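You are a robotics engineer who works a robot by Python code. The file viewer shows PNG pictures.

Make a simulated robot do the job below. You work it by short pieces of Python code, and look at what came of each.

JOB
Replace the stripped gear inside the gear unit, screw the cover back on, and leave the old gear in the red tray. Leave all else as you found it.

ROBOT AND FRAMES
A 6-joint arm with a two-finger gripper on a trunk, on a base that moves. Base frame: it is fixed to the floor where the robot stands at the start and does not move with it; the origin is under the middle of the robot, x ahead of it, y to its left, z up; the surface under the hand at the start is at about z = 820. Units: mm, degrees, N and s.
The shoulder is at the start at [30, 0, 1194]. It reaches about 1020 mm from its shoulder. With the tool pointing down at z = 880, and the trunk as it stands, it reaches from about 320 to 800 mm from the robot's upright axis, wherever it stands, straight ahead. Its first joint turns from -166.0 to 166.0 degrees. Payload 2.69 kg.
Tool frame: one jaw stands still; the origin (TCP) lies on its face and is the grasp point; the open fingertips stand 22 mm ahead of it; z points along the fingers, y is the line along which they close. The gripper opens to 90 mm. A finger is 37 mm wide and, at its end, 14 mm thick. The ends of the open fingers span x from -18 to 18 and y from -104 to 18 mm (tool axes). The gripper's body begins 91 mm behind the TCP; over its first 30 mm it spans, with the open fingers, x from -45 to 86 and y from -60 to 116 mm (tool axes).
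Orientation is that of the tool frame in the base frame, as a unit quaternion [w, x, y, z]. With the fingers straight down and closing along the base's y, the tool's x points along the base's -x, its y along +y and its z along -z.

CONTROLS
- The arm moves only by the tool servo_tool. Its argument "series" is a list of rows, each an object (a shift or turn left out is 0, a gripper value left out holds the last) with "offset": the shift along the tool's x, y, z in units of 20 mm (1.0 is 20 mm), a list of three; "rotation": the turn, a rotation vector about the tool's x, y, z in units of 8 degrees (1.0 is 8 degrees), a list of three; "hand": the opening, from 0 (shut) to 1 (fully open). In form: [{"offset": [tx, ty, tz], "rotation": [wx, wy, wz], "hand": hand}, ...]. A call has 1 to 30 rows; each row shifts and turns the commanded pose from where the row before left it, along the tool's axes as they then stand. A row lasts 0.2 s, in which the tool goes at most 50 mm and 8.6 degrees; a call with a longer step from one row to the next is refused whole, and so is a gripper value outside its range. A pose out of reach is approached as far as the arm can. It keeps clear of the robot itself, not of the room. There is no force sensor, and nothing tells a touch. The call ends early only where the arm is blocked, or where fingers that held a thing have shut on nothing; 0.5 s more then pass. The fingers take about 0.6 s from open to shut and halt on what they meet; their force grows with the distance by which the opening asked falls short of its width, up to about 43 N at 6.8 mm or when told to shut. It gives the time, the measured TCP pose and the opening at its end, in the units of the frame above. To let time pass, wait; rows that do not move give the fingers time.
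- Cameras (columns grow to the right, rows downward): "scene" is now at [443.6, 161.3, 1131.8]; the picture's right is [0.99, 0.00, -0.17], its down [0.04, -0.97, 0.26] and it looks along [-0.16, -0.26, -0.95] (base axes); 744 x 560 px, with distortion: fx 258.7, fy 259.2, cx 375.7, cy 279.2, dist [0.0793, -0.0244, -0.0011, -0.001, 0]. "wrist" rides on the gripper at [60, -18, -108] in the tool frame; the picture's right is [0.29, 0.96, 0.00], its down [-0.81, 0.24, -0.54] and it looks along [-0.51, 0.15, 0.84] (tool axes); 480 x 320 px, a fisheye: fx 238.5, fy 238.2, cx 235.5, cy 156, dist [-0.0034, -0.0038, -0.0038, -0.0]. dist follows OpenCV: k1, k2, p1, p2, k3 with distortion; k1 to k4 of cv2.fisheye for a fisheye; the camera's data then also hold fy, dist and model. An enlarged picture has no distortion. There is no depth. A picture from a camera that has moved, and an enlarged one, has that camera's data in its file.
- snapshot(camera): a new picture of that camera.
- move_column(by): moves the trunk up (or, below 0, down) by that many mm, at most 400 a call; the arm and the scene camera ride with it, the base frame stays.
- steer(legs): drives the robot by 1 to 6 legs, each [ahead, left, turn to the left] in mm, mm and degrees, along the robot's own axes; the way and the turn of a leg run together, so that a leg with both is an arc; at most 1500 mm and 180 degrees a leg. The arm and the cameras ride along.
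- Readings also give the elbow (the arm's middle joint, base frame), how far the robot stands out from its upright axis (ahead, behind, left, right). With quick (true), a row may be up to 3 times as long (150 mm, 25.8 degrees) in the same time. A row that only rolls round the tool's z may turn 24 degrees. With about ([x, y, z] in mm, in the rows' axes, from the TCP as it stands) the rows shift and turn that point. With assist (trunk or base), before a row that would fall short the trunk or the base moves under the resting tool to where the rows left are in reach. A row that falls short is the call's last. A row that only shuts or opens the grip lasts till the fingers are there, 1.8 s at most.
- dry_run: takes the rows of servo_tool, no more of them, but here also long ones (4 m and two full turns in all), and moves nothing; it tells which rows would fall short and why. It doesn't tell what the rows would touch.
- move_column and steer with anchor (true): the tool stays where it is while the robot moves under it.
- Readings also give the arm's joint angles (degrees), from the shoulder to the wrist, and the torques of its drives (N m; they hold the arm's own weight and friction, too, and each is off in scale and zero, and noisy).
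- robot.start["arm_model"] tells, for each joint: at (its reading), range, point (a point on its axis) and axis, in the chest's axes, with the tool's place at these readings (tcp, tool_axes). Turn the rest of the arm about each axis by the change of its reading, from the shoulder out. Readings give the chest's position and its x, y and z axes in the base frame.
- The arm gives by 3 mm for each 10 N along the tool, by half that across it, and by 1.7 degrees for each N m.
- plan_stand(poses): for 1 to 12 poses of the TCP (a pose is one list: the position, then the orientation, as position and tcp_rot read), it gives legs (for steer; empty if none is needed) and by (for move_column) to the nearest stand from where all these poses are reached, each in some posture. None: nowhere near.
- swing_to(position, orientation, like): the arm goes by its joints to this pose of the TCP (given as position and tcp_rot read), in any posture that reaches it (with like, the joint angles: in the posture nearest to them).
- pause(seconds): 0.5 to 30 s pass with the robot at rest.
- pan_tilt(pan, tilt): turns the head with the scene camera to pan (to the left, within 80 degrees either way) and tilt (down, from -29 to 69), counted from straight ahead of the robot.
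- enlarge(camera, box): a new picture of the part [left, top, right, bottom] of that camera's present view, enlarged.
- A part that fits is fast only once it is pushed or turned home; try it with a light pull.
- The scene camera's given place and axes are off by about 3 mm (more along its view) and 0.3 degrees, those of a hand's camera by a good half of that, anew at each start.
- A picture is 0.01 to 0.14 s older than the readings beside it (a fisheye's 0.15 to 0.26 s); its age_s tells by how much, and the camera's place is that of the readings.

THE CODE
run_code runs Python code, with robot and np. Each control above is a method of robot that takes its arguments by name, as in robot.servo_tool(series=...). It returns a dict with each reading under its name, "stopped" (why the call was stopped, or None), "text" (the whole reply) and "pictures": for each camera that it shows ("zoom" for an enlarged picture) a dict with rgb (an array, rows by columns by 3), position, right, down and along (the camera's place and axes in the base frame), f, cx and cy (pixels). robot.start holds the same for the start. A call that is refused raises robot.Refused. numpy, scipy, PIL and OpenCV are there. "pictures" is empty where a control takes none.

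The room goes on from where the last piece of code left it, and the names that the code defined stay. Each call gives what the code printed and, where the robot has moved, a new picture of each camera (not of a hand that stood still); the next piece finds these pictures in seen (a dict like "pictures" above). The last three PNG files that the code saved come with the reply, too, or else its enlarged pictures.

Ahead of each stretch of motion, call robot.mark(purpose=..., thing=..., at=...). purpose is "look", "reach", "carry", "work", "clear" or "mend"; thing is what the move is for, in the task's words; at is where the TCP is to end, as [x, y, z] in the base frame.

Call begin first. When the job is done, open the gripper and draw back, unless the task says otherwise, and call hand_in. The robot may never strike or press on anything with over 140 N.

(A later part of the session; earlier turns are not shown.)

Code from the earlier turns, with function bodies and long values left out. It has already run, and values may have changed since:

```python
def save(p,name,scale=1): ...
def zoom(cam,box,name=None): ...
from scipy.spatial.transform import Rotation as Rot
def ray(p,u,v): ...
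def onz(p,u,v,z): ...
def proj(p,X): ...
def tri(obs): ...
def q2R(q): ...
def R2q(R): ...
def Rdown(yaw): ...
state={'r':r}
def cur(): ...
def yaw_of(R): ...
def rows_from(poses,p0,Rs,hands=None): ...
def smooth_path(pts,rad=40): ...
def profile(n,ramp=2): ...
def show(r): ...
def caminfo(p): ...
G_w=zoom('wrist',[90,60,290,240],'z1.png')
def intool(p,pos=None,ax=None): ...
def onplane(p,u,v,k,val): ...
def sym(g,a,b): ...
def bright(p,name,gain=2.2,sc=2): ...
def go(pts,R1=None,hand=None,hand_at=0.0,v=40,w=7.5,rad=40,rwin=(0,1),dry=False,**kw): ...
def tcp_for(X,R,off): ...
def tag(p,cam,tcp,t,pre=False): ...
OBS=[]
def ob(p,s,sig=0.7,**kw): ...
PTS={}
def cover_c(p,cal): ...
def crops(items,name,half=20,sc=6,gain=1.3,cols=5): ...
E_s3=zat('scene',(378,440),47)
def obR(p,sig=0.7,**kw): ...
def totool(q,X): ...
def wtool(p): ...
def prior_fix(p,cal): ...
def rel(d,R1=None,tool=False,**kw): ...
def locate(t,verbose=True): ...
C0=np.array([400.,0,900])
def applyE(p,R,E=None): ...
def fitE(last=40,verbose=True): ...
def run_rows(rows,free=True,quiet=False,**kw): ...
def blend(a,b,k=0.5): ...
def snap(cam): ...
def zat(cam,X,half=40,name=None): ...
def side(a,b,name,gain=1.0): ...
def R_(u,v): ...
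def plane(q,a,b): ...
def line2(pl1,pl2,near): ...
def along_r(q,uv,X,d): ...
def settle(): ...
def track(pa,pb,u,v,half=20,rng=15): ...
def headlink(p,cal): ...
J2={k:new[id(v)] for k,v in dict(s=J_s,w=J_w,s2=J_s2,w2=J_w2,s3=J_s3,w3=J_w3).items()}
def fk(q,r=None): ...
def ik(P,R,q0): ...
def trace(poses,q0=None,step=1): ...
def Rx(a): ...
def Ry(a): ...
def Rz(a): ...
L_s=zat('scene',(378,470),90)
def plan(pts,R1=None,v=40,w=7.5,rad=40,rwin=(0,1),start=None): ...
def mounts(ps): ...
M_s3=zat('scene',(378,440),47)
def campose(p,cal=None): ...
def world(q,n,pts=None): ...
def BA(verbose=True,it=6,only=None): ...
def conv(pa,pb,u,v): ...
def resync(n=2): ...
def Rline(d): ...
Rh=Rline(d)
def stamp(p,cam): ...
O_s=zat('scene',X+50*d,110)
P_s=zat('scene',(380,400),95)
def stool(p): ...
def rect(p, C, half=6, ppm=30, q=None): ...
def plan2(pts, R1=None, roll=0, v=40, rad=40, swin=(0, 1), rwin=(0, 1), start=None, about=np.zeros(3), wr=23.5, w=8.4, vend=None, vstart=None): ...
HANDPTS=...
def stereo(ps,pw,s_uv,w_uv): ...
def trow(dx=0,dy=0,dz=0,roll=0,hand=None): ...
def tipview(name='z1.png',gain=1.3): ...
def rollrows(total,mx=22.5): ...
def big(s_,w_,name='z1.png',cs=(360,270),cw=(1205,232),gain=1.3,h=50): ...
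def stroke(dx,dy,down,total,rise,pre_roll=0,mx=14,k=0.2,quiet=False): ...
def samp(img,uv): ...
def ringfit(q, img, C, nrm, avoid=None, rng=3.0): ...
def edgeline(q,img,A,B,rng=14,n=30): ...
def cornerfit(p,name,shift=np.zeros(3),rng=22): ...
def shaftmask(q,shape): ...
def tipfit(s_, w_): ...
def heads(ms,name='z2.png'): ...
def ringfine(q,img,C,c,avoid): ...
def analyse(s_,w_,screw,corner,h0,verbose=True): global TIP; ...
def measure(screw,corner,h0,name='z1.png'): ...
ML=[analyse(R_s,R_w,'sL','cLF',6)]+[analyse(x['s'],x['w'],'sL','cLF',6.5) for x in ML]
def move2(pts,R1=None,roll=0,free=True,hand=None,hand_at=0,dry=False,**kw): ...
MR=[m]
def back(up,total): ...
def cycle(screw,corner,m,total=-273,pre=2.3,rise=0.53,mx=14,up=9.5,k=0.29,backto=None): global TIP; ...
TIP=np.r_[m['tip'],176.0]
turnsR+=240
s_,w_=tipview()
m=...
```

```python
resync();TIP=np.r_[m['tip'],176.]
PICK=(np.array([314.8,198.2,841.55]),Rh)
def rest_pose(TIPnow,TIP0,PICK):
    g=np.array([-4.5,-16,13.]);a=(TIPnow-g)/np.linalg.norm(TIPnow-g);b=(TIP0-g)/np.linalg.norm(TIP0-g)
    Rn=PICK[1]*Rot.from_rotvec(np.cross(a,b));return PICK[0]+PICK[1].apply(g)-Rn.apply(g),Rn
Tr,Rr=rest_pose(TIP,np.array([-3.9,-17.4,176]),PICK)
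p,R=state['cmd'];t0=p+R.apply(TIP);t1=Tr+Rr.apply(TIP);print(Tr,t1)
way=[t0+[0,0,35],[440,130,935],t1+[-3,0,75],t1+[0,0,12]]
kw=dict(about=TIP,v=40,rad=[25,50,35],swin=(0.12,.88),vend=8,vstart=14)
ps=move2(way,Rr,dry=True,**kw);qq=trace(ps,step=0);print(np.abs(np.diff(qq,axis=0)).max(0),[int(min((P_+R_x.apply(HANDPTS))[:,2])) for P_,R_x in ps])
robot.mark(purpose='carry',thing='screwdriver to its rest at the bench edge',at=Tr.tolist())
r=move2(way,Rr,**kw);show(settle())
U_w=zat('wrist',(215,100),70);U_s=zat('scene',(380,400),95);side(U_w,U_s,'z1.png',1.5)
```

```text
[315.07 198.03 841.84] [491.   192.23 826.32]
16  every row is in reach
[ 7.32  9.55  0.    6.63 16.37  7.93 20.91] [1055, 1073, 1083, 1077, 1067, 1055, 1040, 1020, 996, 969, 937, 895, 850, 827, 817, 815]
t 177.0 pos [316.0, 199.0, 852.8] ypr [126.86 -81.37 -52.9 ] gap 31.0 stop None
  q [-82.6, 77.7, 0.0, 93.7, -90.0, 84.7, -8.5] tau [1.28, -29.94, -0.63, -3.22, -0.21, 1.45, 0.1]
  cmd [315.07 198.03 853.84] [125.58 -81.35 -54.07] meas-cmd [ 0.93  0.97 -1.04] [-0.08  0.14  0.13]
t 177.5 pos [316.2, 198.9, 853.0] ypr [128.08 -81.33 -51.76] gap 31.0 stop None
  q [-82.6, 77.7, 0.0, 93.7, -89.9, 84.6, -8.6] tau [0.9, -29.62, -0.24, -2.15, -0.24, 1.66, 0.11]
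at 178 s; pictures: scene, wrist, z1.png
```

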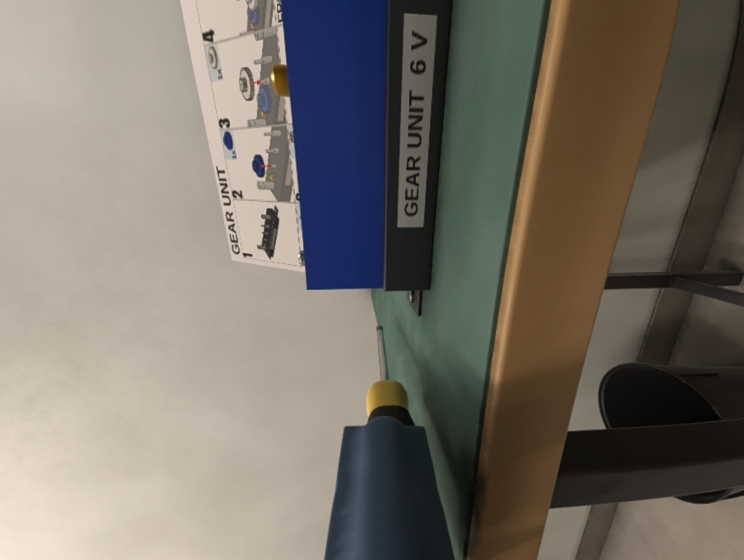

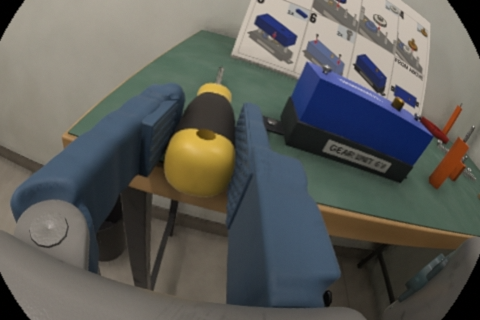

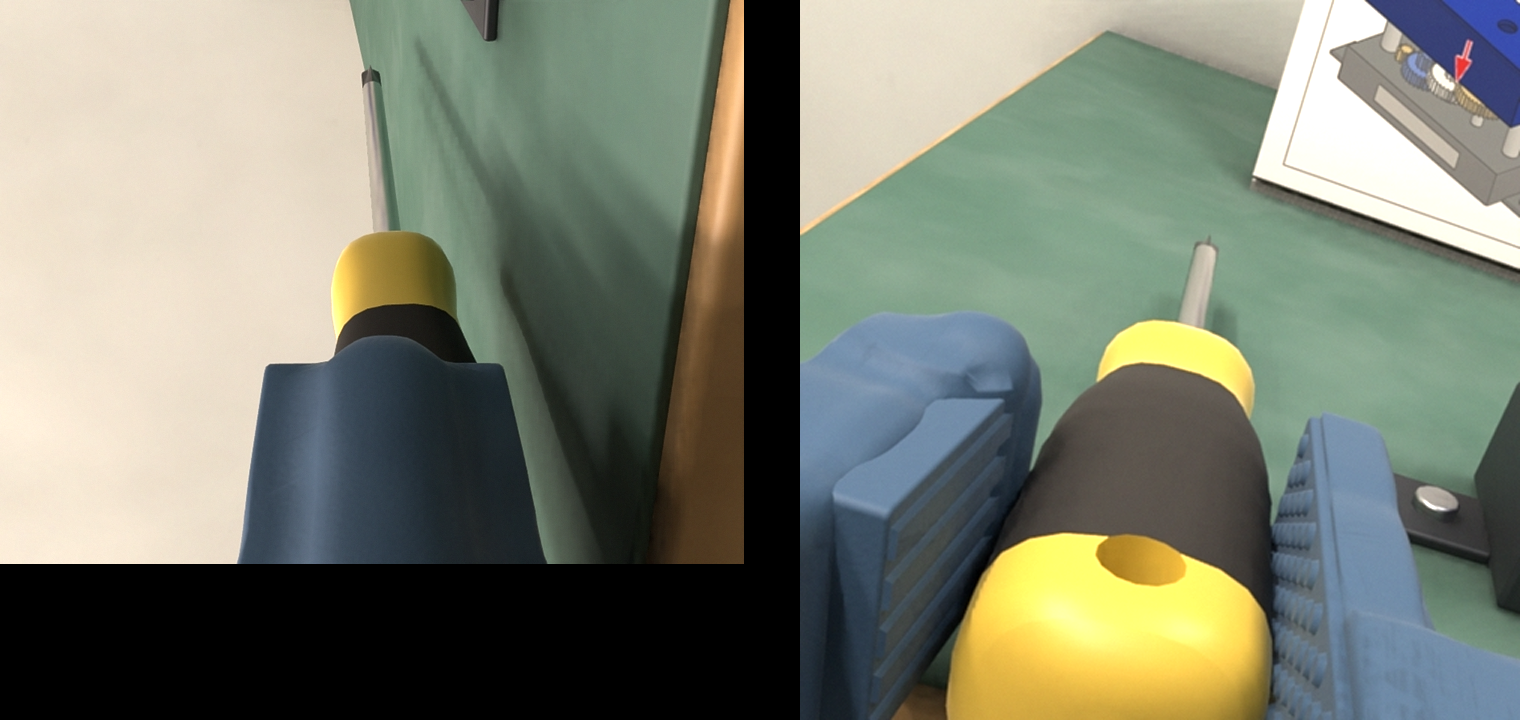

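```python
resync()
robot.mark(purpose='carry',thing='screwdriver to its rest at the bench edge',at=Tr.tolist())
r=go(Tr+[0.8,0.5,-0.2],Rr,v=6,free=False)
robot.mark(purpose='clear',thing='screwdriver',at=Tr.tolist())
r=run_rows([{'hand':31/90},trow(dy=3,hand=45)]);show(settle())
U_w=zat('wrist',(215,100),70);U_s=zat('scene',(380,400),95);side(U_w,U_s,'z1.png',1.5)
```

```text
t 178.4 pos [317.3, 199.3, 841.4] ypr [125.55 -81.4  -53.97] gap 31.0 stop None
  q [-82.7, 79.4, 0.0, 92.3, -89.9, 85.0, -8.1] tau [0.34, -29.59, -0.34, -2.98, -0.19, 1.52, 0.16]
  cmd [315.87 198.53 841.64] [125.58 -81.35 -54.07] meas-cmd [ 1.43  0.77 -0.24] [ 0.15 -0.03  0.04]
t 179.4 pos [316.4, 193.8, 842.7] ypr [125.86 -81.17 -53.81] gap 45.1 stop None
  q [-82.7, 79.1, 0.0, 93.1, -89.9, 84.8, -7.7] tau [1.24, -29.25, -0.96, -2.64, -0.19, 1.42, 0.11]
  cmd [315.51 195.56 841.64] [125.58 -81.35 -54.07] meas-cmd [ 0.89 -1.76  1.06] [-0.01  0.14 -0.12]
t 179.9 pos [316.4, 193.9, 842.7] ypr [126.92 -81.26 -52.76] gap 45.1 stop None
  q [-82.7, 79.1, 0.0, 93.0, -89.9, 84.8, -7.7] tau [0.76, -28.54, -0.13, -2.54, -0.28, 1.35, 0.16]
at 180 s; pictures: scene, wrist, z1.png
```

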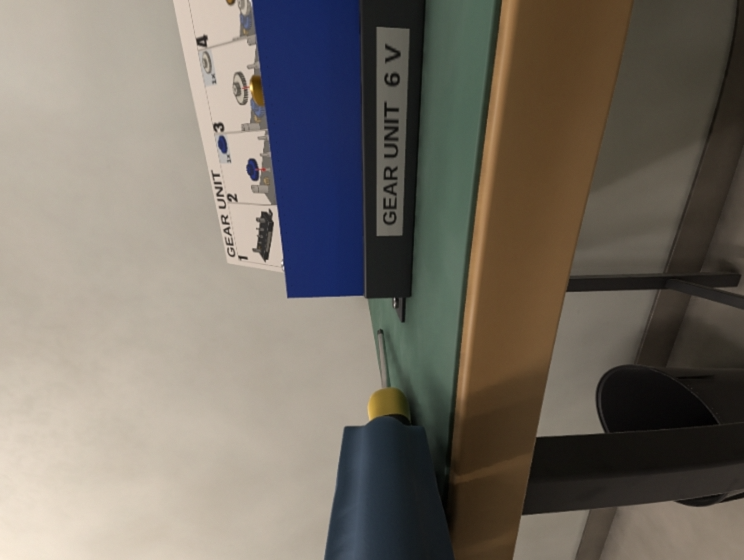

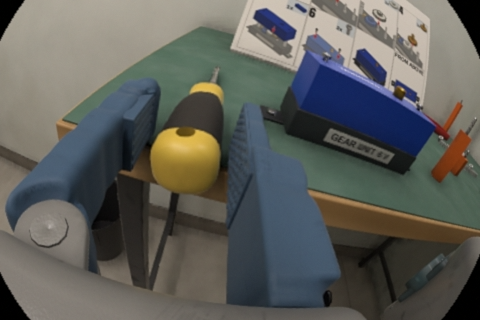

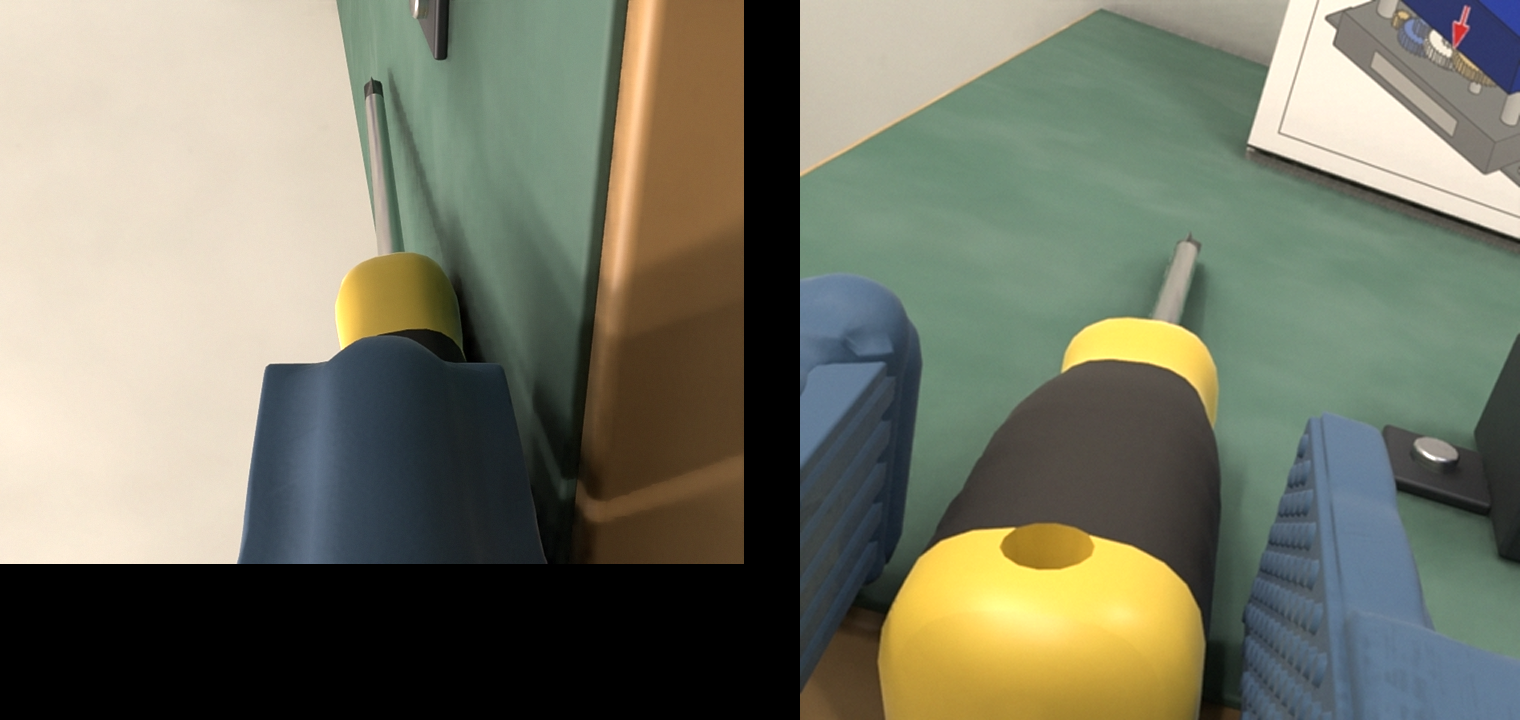

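```python
REST2=cur();resync()
ul=(PTS['cLF']+PTS['cLN']-PTS['cRF']-PTS['cRN']);ul[2]=0;ul/=np.linalg.norm(ul);uyaw=np.degrees(np.arctan2(-ul[0],ul[1]));us=np.array([ul[1],-ul[0],0])
CC=np.mean([PTS[k] for k in('cLF','cLN','cRF','cRN')],0);print(uyaw,CC,np.linalg.norm(PTS['cLF']-PTS['cLN']),np.linalg.norm(PTS['cLF']-PTS['cRF']))
Rc=Rdown(90+uyaw);Tc=tcp_for(CC,Rc,[0,-28.5,1.0])
p,R=state['cmd']
way=[p+[-8,0,110],Tc+[-5,10,85],Tc+[0,0,42]]
kw=dict(v=35,rad=[60,35],swin=(0.15,.9),vend=10,vstart=14)
ps=move2(way,Rc,dry=True,**kw);qq=trace(ps,step=0);print(np.abs(np.diff(qq,axis=0)).max(0),np.round(qq[-1]))
for P_,R_x in ps[::2]:
    w_=P_+R_x.apply(HANDPTS);print(np.round(w_[w_[:,2].argmin()]),end=' ')
robot.mark(purpose='reach',thing='cover',at=Tc.tolist())
r=move2(way,Rc,hand=62,hand_at=.4,**kw);show(settle())
V_s=zat('scene',CC+[-26,0,-20],160);V_w=zat('wrist',PTS['sR']+[0,15,0],55);side(V_w,V_s,'z1.png',1.3)
```

```text
-9.425777763681431 [388.73  60.5  886.21] 52.04583454487443 144.46662809870676
19  every row is in reach
[ 4.31  4.1   0.    2.17 10.85  4.61  8.1 ] [-44.  38.   0. 116.   0.  26. -37.]
[226.  69. 809.] [215.  76. 847.] [190. 102. 870.] [173. 123. 898.] [319. 153. 920.] [323. 136. 927.] [329. 120. 933.] [336. 104. 937.] [421.  78. 919.] [423.  74. 904.] t 184.0 pos [358.9, 65.0, 929.7] ypr [80.34 -0.31 -0.19] gap 61.7 stop None
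  q [-44.9, 37.8, 0.0, 116.4, -0.9, 25.4, -34.9] tau [1.28, -24.88, -0.6, -5.18, -0.09, -0.23, 0.27]
  cmd [360.61  65.17 929.21] [80.57  0.   -0.  ] meas-cmd [-1.71 -0.17  0.49] [-0.19 -0.31 -0.23]
t 184.5 pos [358.8, 65.0, 930.1] ypr [80.34 -0.47 -0.2 ] gap 61.7 stop None
  q [-44.9, 37.8, 0.0, 116.5, -1.0, 25.4, -34.8] tau [1.15, -23.79, -0.53, -5.66, -0.08, -0.21, 0.3]
at 185 s; pictures: scene, wrist, z1.png
```

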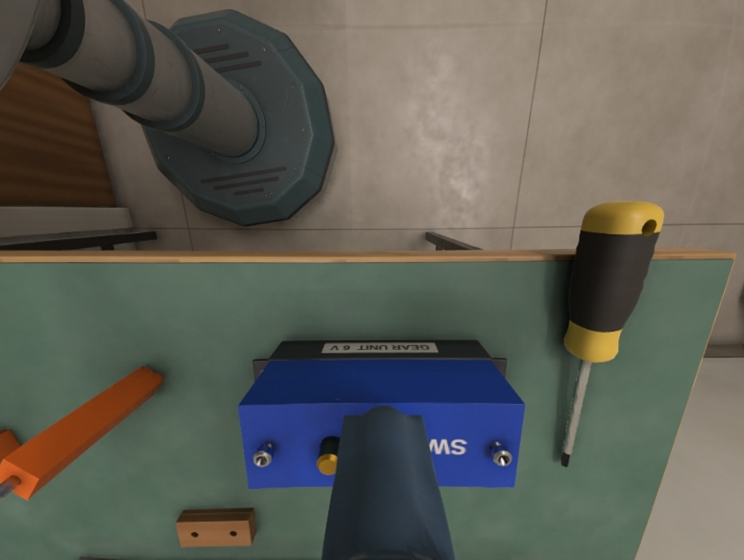

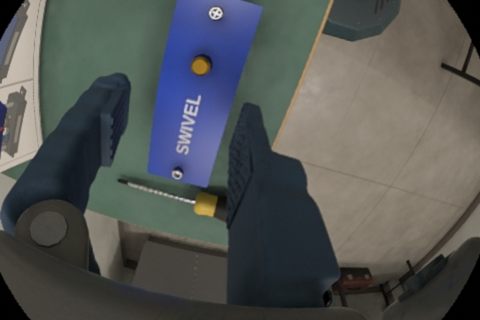

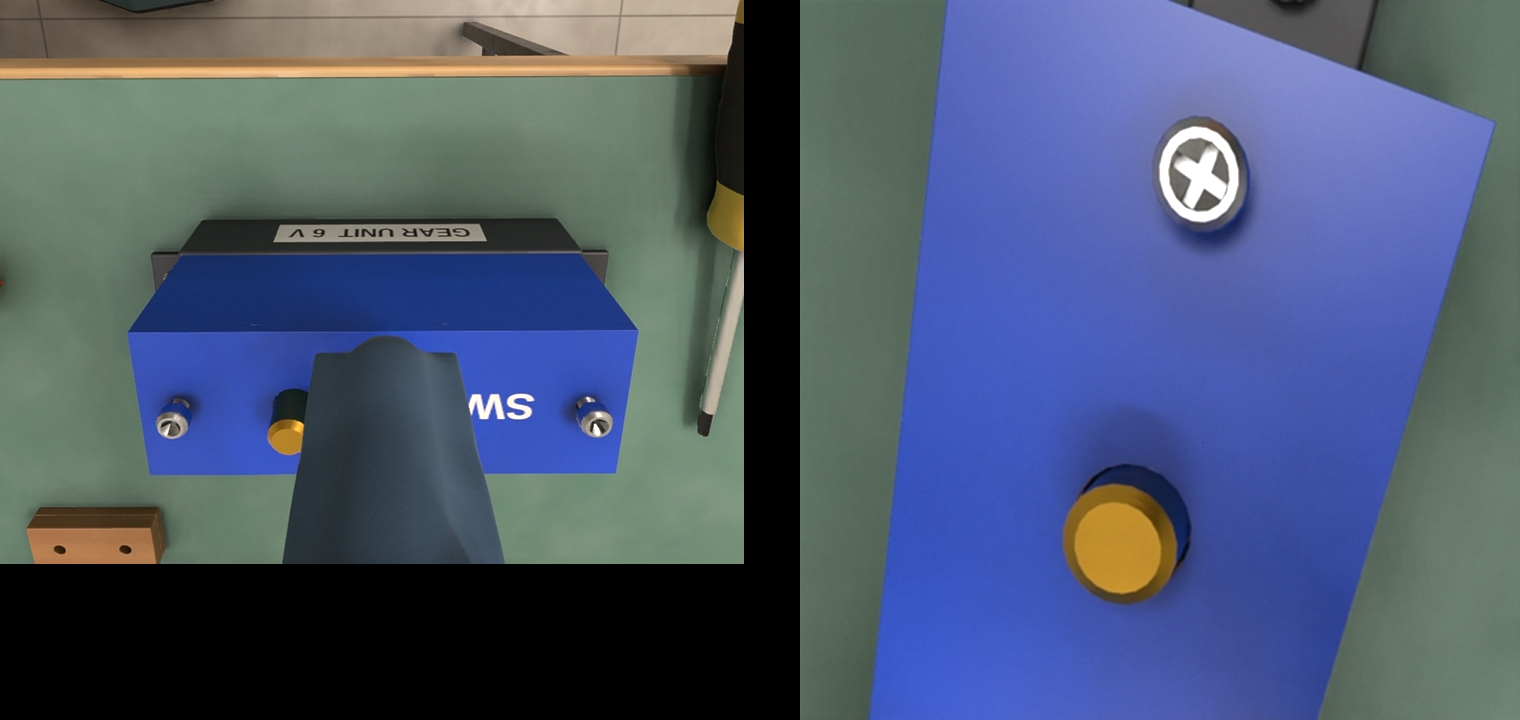

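```python
items=[]
for cam,half in(('scene',45),('wrist',27)):
    for c in('cLF','cLN','cRF','cRN'):
        try:
            p=zat(cam,PTS[c],half);uv=cornerfit(p,c,rng=28);items.append((p,c,*uv));print(cam,c,uv-proj(campose(p),PTS[c]))
        except Exception as ex: print(cam,c,repr(ex)[:50])
pf=zat('scene',(378,440),47)
for n,uv in(('T_f1',(138,179)),('T_f2',(600,179))): items.append((pf,n,*track(E_s3,pf,*uv,rng=70)))
crops(items,'z1.png',half=24,sc=5)
```

```text
scene cLF [-9.07 -8.89]
scene cLN [-10.07 -12.05]
scene cRF [-15.29  -3.03]
scene cRN [-18.1   -7.21]
wrist cLF [ 8.61 -3.42]
wrist cLN [ 9.13 -3.56]
wrist cRF [13.19 -8.04]
wrist cRN [15.78 -8.99]
at 185 s; pictures: z1.png
```

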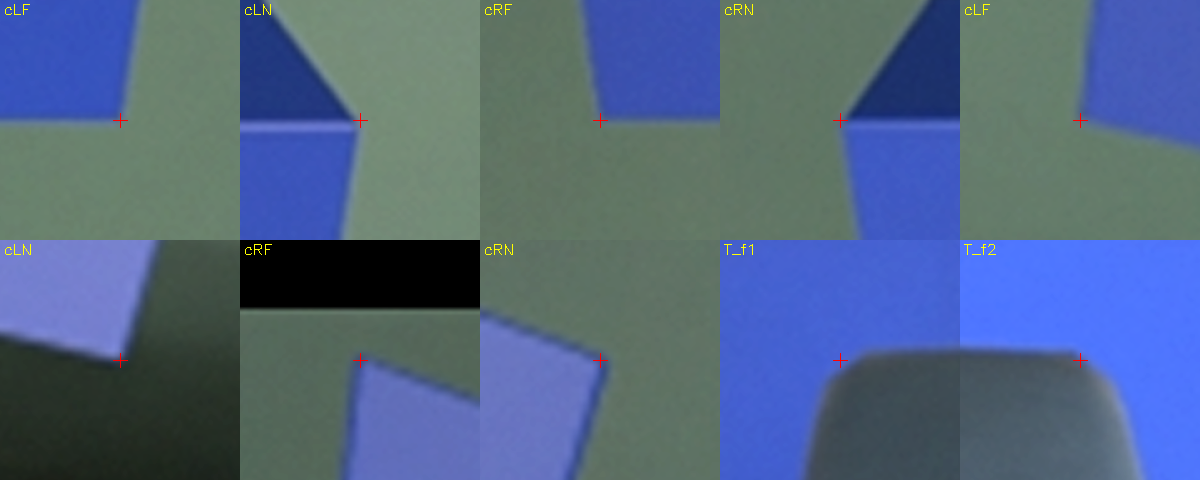

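```python
def fingerfit(p):
    q=stool(p);out={};f=PTS['T_f1'];k=p['f']/1560
    for n,sg in(('T_f1',1),('T_f2',-1)):
        c=f*[sg,1,1]
        l1=edgeline(q,p['rgb'],c-[sg*1.2,0,0],c-[sg*4.5,0,0],rng=max(6,16*k),n=15);l2=edgeline(q,p['rgb'],c+[sg*.2,0,-2],c+[sg*.6,0,-11],rng=max(6,16*k),n=15)
        h=np.cross(l1,l2);out[n]=h[:2]/h[2]
    return out
OBS[:]=[o for o in OBS if not(o[1].startswith('T_f') and o[0]['cam']=='scene')]
fi=[]
for p in(E_s3,M_s3,L_s,J2['s'],O_s,P_s,pf):
    for n,uv in fingerfit(p).items(): OBS.append((p,n,*uv,0.7));fi.append((p,n,*uv))
for p,n,u,v in items[:8]: OBS.append((p,n,u,v,0.7))
for x,cs in((MR[0],('cRF','cRN')),(MR[1],('cRF',)),(m,('cRN',)),(ML[0],('cLF',))):
    for c in cs:
        for k in'sw': OBS.append((x[k],c,*cornerfit(x[k],c),0.7))
OBS+= [(MR[0]['s'],'sR',*MR[0]['a'],.5),(MR[0]['w'],'sR',*MR[0]['b'],.5)]
obR(V_w,shaft=(1117,547))
BA(only=['sL','sR','cLF','cLN','cRF','cRN','spare','T_f1','shaft'])
crops(fi,'z1.png',half=24,sc=4,cols=7)
q=campose(V_w);print([totool(q,PTS[c]) for c in('cLF','cLN','cRF','cRN')])
print(sym(wtool(G_w),(397,290),(346,408)),sym(wtool(G_w),(380,149),(347,240)))
```

```text
chi2 134.31171493458055 n 152
w [-1.53  0.66 -0.67 -0.24 -0.19  0.11] [0.19 0.26 0.35 0.06 0.05 0.06]
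s [ 0.95 -1.59  1.59  0.01 -0.01 -0.01] h [ 1.32 -1.07  0.04  0.11 -0.08  0.06]
T_f1 [16.24  9.68 20.9 ] [0.07 0.27 0.37]
cLF [425.8  127.68 886.09] [0.24 0.23 0.37]
cLN [374.5  136.24 886.09] [0.24 0.23 0.37]
cRF [402.12 -14.66 886.09] [0.26 0.28 0.37]
cRN [350.82  -6.11 886.09] [0.26 0.27 0.37]
sL [398.2  120.08 890.17] [0.24 0.23 0.38]
sR [378.49   1.42 890.18] [0.25 0.26 0.37]
shaft [384.04  35.   897.38] [0.25 0.24 0.38]
spare [ 542.78 -568.84  837.6 ] [0.68 0.71 0.8 ]
view 129.4 [-0.42 -0.42  0.35 -0.06  0.05 -0.01]
view 173.6 [ 0.73 -0.19  0.62 -0.02 -0.08 -0.  ]
view 184.5 [ 0.35  0.81 -0.43  0.14  0.01  0.  ]
big cLN 45.0 wrist [-1.8   3.64]
[array([-72.15, -54.97,  44.05]), array([-71.99,  -2.97,  43.63]), array([ 72.14, -55.49,  44.01]), array([72.31, -3.49, 43.58])]
(array([ 15.08,   1.76, -45.16]), np.float64(0.11946381992135796)) (array([15.42,  0.77, 19.53]), np.float64(0.4065273823766155))
at 185 s; pictures: z1.png
```

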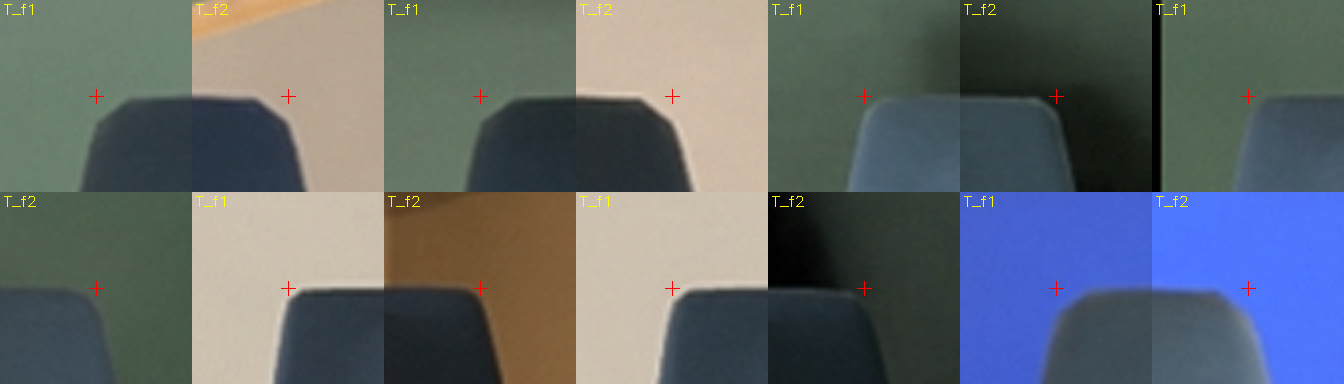

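```python
def sync_to(q):
    p,R=state['raw'];Q=q['R']*R.inv();state['E']=(q['P']-(Q.apply(p-C0)+C0),Q);state['cmd']=applyE(p,R)
ul=(PTS['cLF']+PTS['cLN']-PTS['cRF']-PTS['cRN']);ul[2]=0;ul/=np.linalg.norm(ul);uyaw=np.degrees(np.arctan2(-ul[0],ul[1]));us=np.array([ul[1],-ul[0],0])
CC=np.mean([PTS[k] for k in('cLF','cLN','cRF','cRN')],0)
sync_to(campose(V_w))
Rc=Rdown(90+uyaw);Tc=tcp_for(CC,Rc,[0,-26.0,1.0])
robot.mark(purpose='reach',thing='cover',at=Tc.tolist())
ps,rows=plan2([Tc-2.2*us+[0,0,10],Tc],Rc,v=16,vend=5,rad=10,swin=(0,.5))
r=run_rows(rows+[{'hand':0.0}],free=False);show(settle())
def coverviews():
    return dict(sR=zat('scene',PTS['cRN']-[0,0,30],50),sL=zat('scene',PTS['cLN']-[0,0,30],50),w=zat('wrist',(212,45),50))
CV0=coverviews();side(CV0['w'],CV0['sR'],'z1.png',1.5);COVER_HOME_RAW=state['raw'];COVER_HOME=state['cmd']
```

```text
t 186.9 pos [363.8, 65.2, 887.0] ypr [80.75  0.14  0.34] gap 50.9 stop None
  q [-44.1, 43.5, 0.0, 115.1, 0.7, 21.2, -37.5] tau [1.22, -24.39, -0.3, -5.0, -0.07, -0.21, 0.16]
  cmd [362.66  65.06 887.09] [80.56  0.   -0.  ] meas-cmd [ 1.14  0.14 -0.09] [0.34 0.13 0.2 ]
t 187.4 pos [363.8, 65.2, 887.0] ypr [80.75  0.14  0.34] gap 50.9 stop None
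  q [-44.1, 43.5, 0.0, 115.1, 0.7, 21.2, -37.5] tau [1.2, -25.62, 0.19, -4.87, 0.04, -0.32, 0.22]
at 187 s; pictures: scene, wrist, z1.png
```

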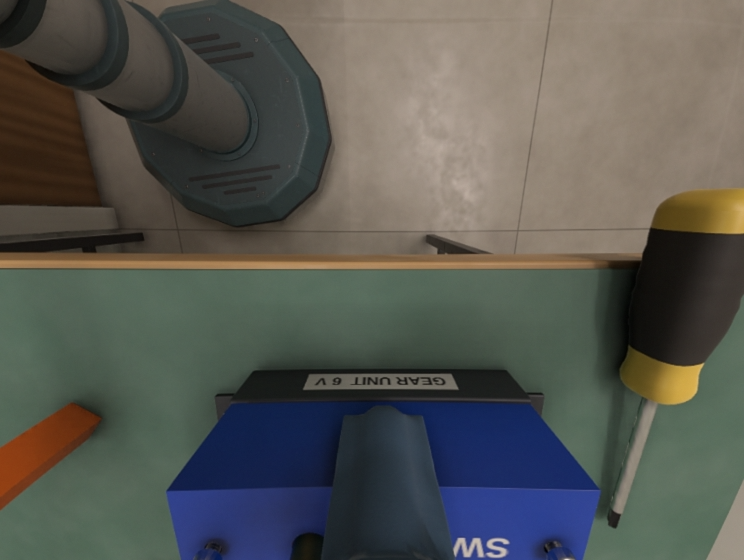

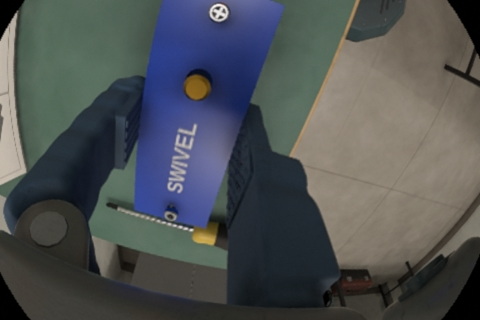

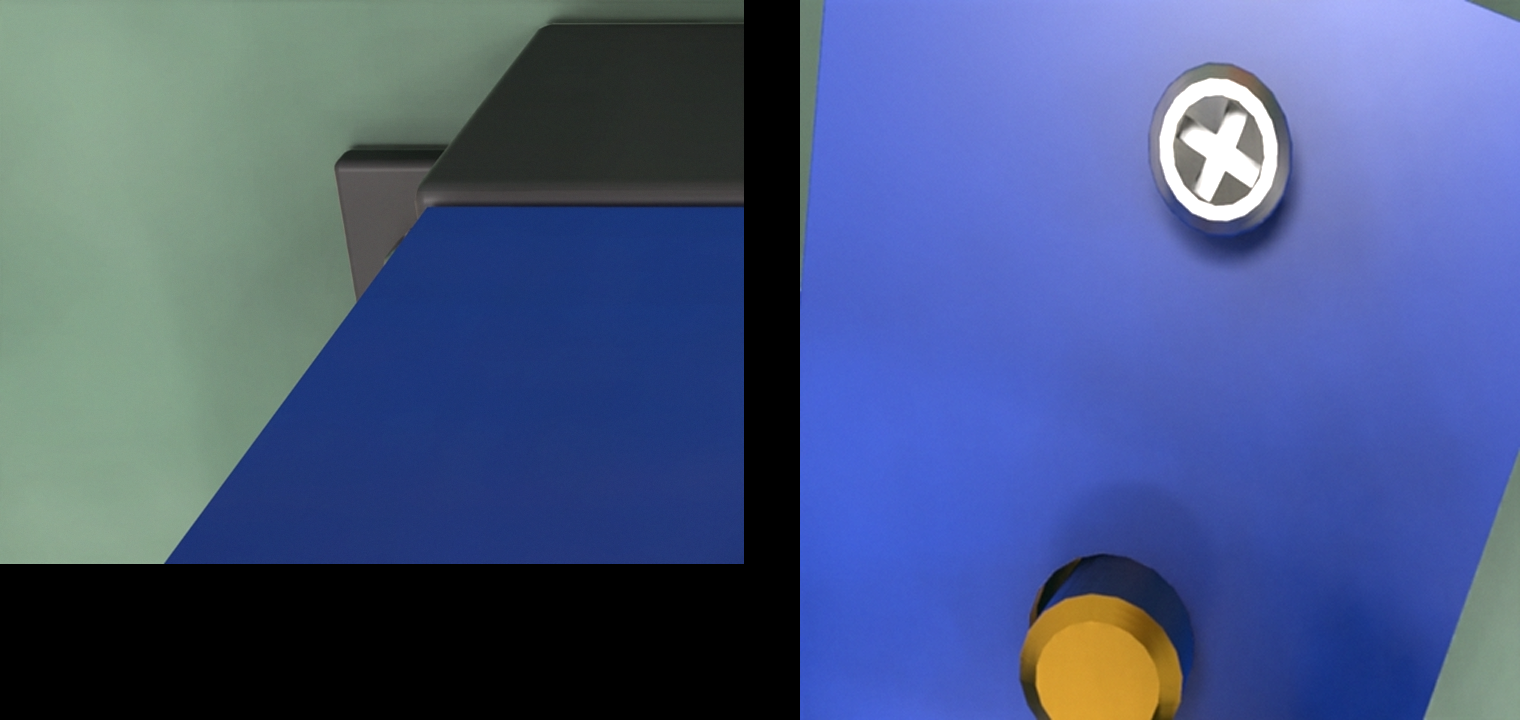

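```python
CV0['all']=zat('scene',(383,440),165);CV0['lab']=zat('scene',(381,400),62)
z0=cur()[0][2]
robot.mark(purpose='carry',thing='cover',at=(Tc+[0,0,62]).tolist())
r=run_rows([trow(dz=-2),trow(dz=-3),trow(dz=-3)],free=False)
if cur()[0][2]-z0>6:
    r=rel([0,0,54],v=10);show(settle())
    X_s=zat('scene',CC-[0,0,25],120);X_w=zat('wrist',(212,55),55);side(X_w,X_s,'z1.png',1.5)
```

```text
t 188.5 pos [364.9, 63.4, 894.9] ypr [80.75  0.14  0.34] gap 50.9 stop None
  q [-44.0, 42.4, 0.0, 115.3, 0.7, 22.1, -37.6] tau [1.69, -25.05, -0.44, -4.67, -0.1, -0.15, 0.02]
  cmd [362.66  65.06 895.09] [80.56  0.   -0.  ] meas-cmd [ 2.24 -1.66 -0.19] [0.34 0.13 0.2 ]
t 190.4 pos [361.3, 65.4, 948.2] ypr [80.75  0.14  0.34] gap 50.9 stop None
  q [-44.1, 35.7, 0.0, 116.1, 0.6, 28.0, -37.3] tau [0.61, -24.13, -0.28, -6.16, -0.15, -0.07, 0.21]
  cmd [362.66  65.06 949.09] [80.56  0.   -0.  ] meas-cmd [-1.36  0.34 -0.89] [0.34 0.13 0.2 ]
t 190.9 pos [361.3, 65.5, 948.0] ypr [80.75  0.14  0.34] gap 50.9 stop None
  q [-44.1, 35.7, 0.0, 116.1, 0.6, 28.0, -37.3] tau [0.82, -24.03, -0.27, -5.92, -0.02, -0.21, 0.06]
at 191 s; pictures: scene, wrist, z1.png
```

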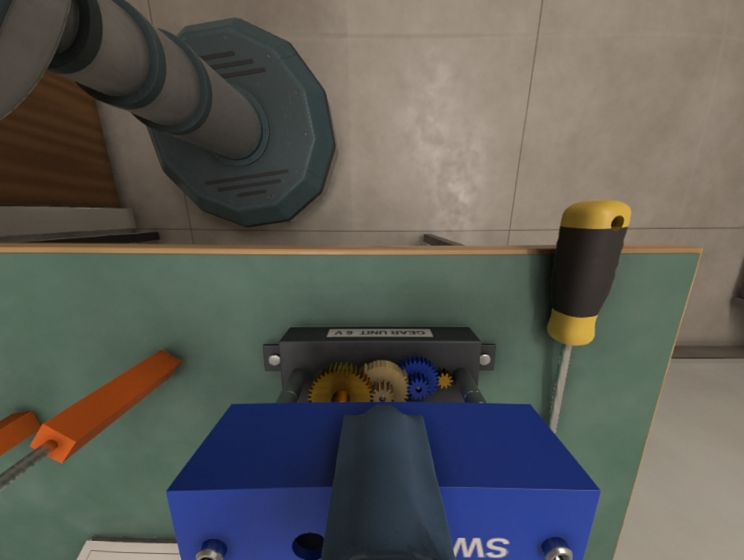

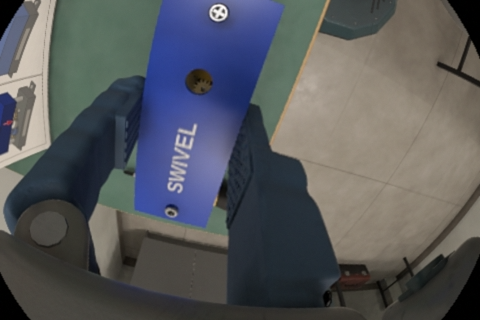

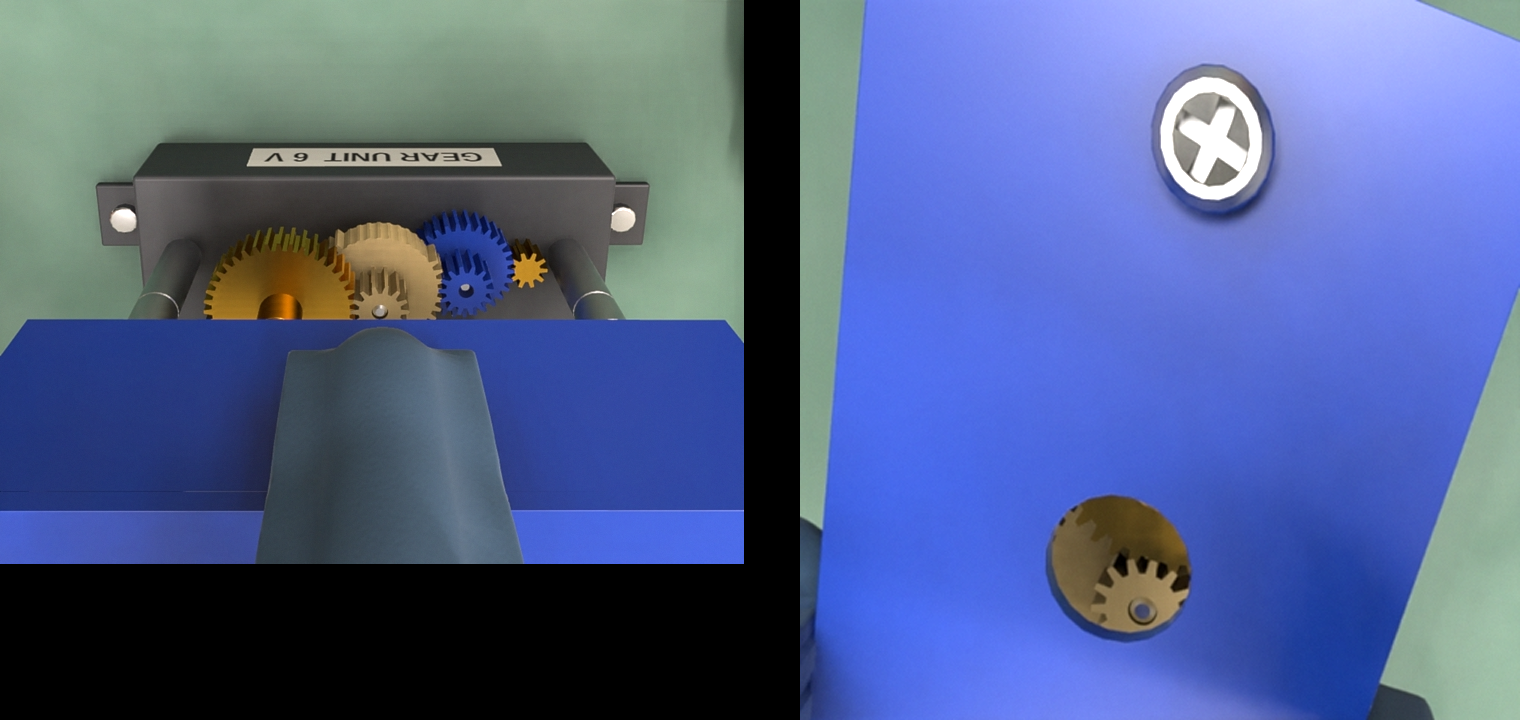

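```python
CV1=dict(s=X_s,w=X_w,lab=zat('scene',(381,345),62))
Tcp=Tc+100*us+18*ul-[0,0,24.0];print(Tcp,Tcp+26*us)
p,R=state['cmd']
robot.mark(purpose='carry',thing='cover',at=Tcp.tolist())
r=move2([p+[0,0,8],Tcp+[0,0,94],Tcp],Rc,v=28,rad=[8,35],vend=4,vstart=10,free=False)
robot.mark(purpose='clear',thing='cover',at=Tcp.tolist())
r=run_rows([{'hand':52/90},trow(dy=2.5,hand=62)]);show(settle())
Y_s=zat('scene',CC-[0,0,20],150,'z1.png')
```

```text
[464.26  66.4  863.09] [489.91  62.14 863.09]
t 193.6 pos [464.0, 65.7, 863.4] ypr [80.75  0.14  0.34] gap 50.9 stop None
  q [-37.1, 52.0, 0.0, 99.3, 0.6, 28.6, -44.3] tau [0.44, -28.77, -0.32, -5.91, -0.09, -0.14, 0.17]
  cmd [464.26  66.4  863.09] [80.56  0.   -0.  ] meas-cmd [-0.26 -0.7   0.31] [0.34 0.13 0.2 ]
t 194.6 pos [461.8, 67.0, 862.1] ypr [80.75  0.31  0.19] gap 61.7 stop None
  q [-37.3, 51.9, 0.0, 99.5, 0.5, 28.6, -44.1] tau [0.79, -28.37, 0.08, -6.16, -0.13, -0.13, 0.27]
  cmd [461.79  66.82 863.09] [80.56  0.   -0.  ] meas-cmd [ 0.01  0.18 -0.99] [0.19 0.31 0.2 ]
t 195.1 pos [461.8, 67.0, 862.0] ypr [80.75  0.31  0.19] gap 61.7 stop None
  q [-37.3, 51.9, 0.0, 99.5, 0.5, 28.6, -44.1] tau [1.37, -28.08, -0.14, -6.18, -0.17, -0.16, 0.1]
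at 195 s; pictures: scene, wrist, z1.png
```

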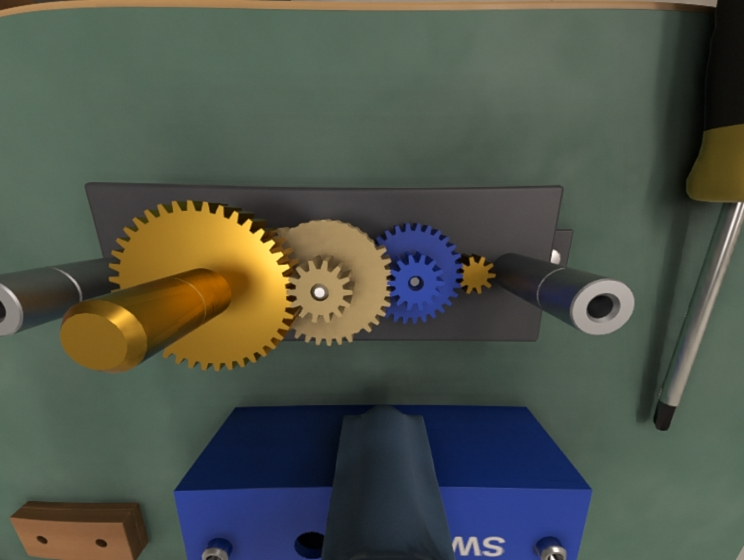

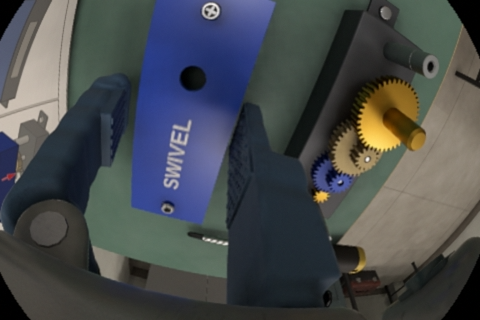

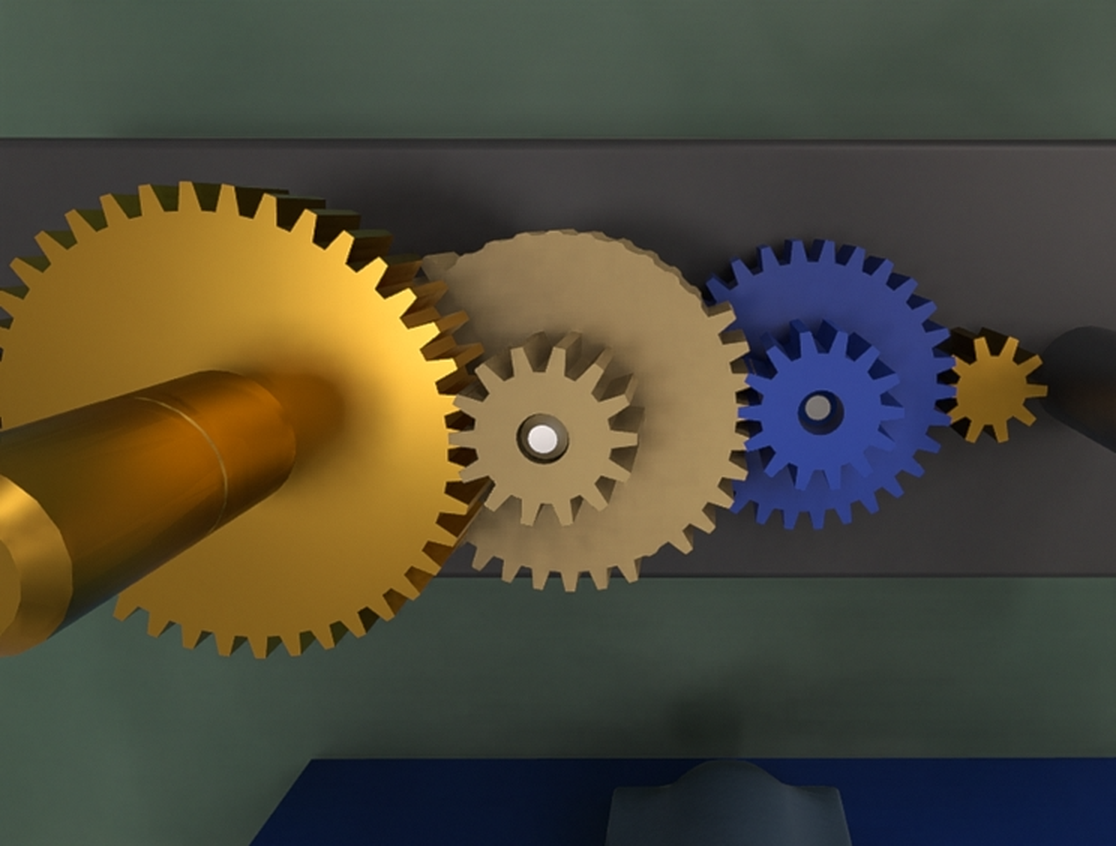

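```python
COVER_REST=(Tcp.copy(),Rc);COVER_REST_RAW=state['raw']
Y_s1=zat('scene',(375,280),95);Y_w1=zat('wrist',(350,165),45);side(Y_w1,Y_s1,'z1.png',1.5)
Y_s2=zat('scene',(165,290),110);Y_w2=zat('wrist',(400,95),62);side(Y_w2,Y_s2,'z2.png',1.3)
Y_s3=zat('scene',(585,265),90,'z3.png')
Y_all=snap('scene');Y_wall=snap('wrist')
```

```text
at 195 s; pictures: z1.png, z2.png, z3.png
```

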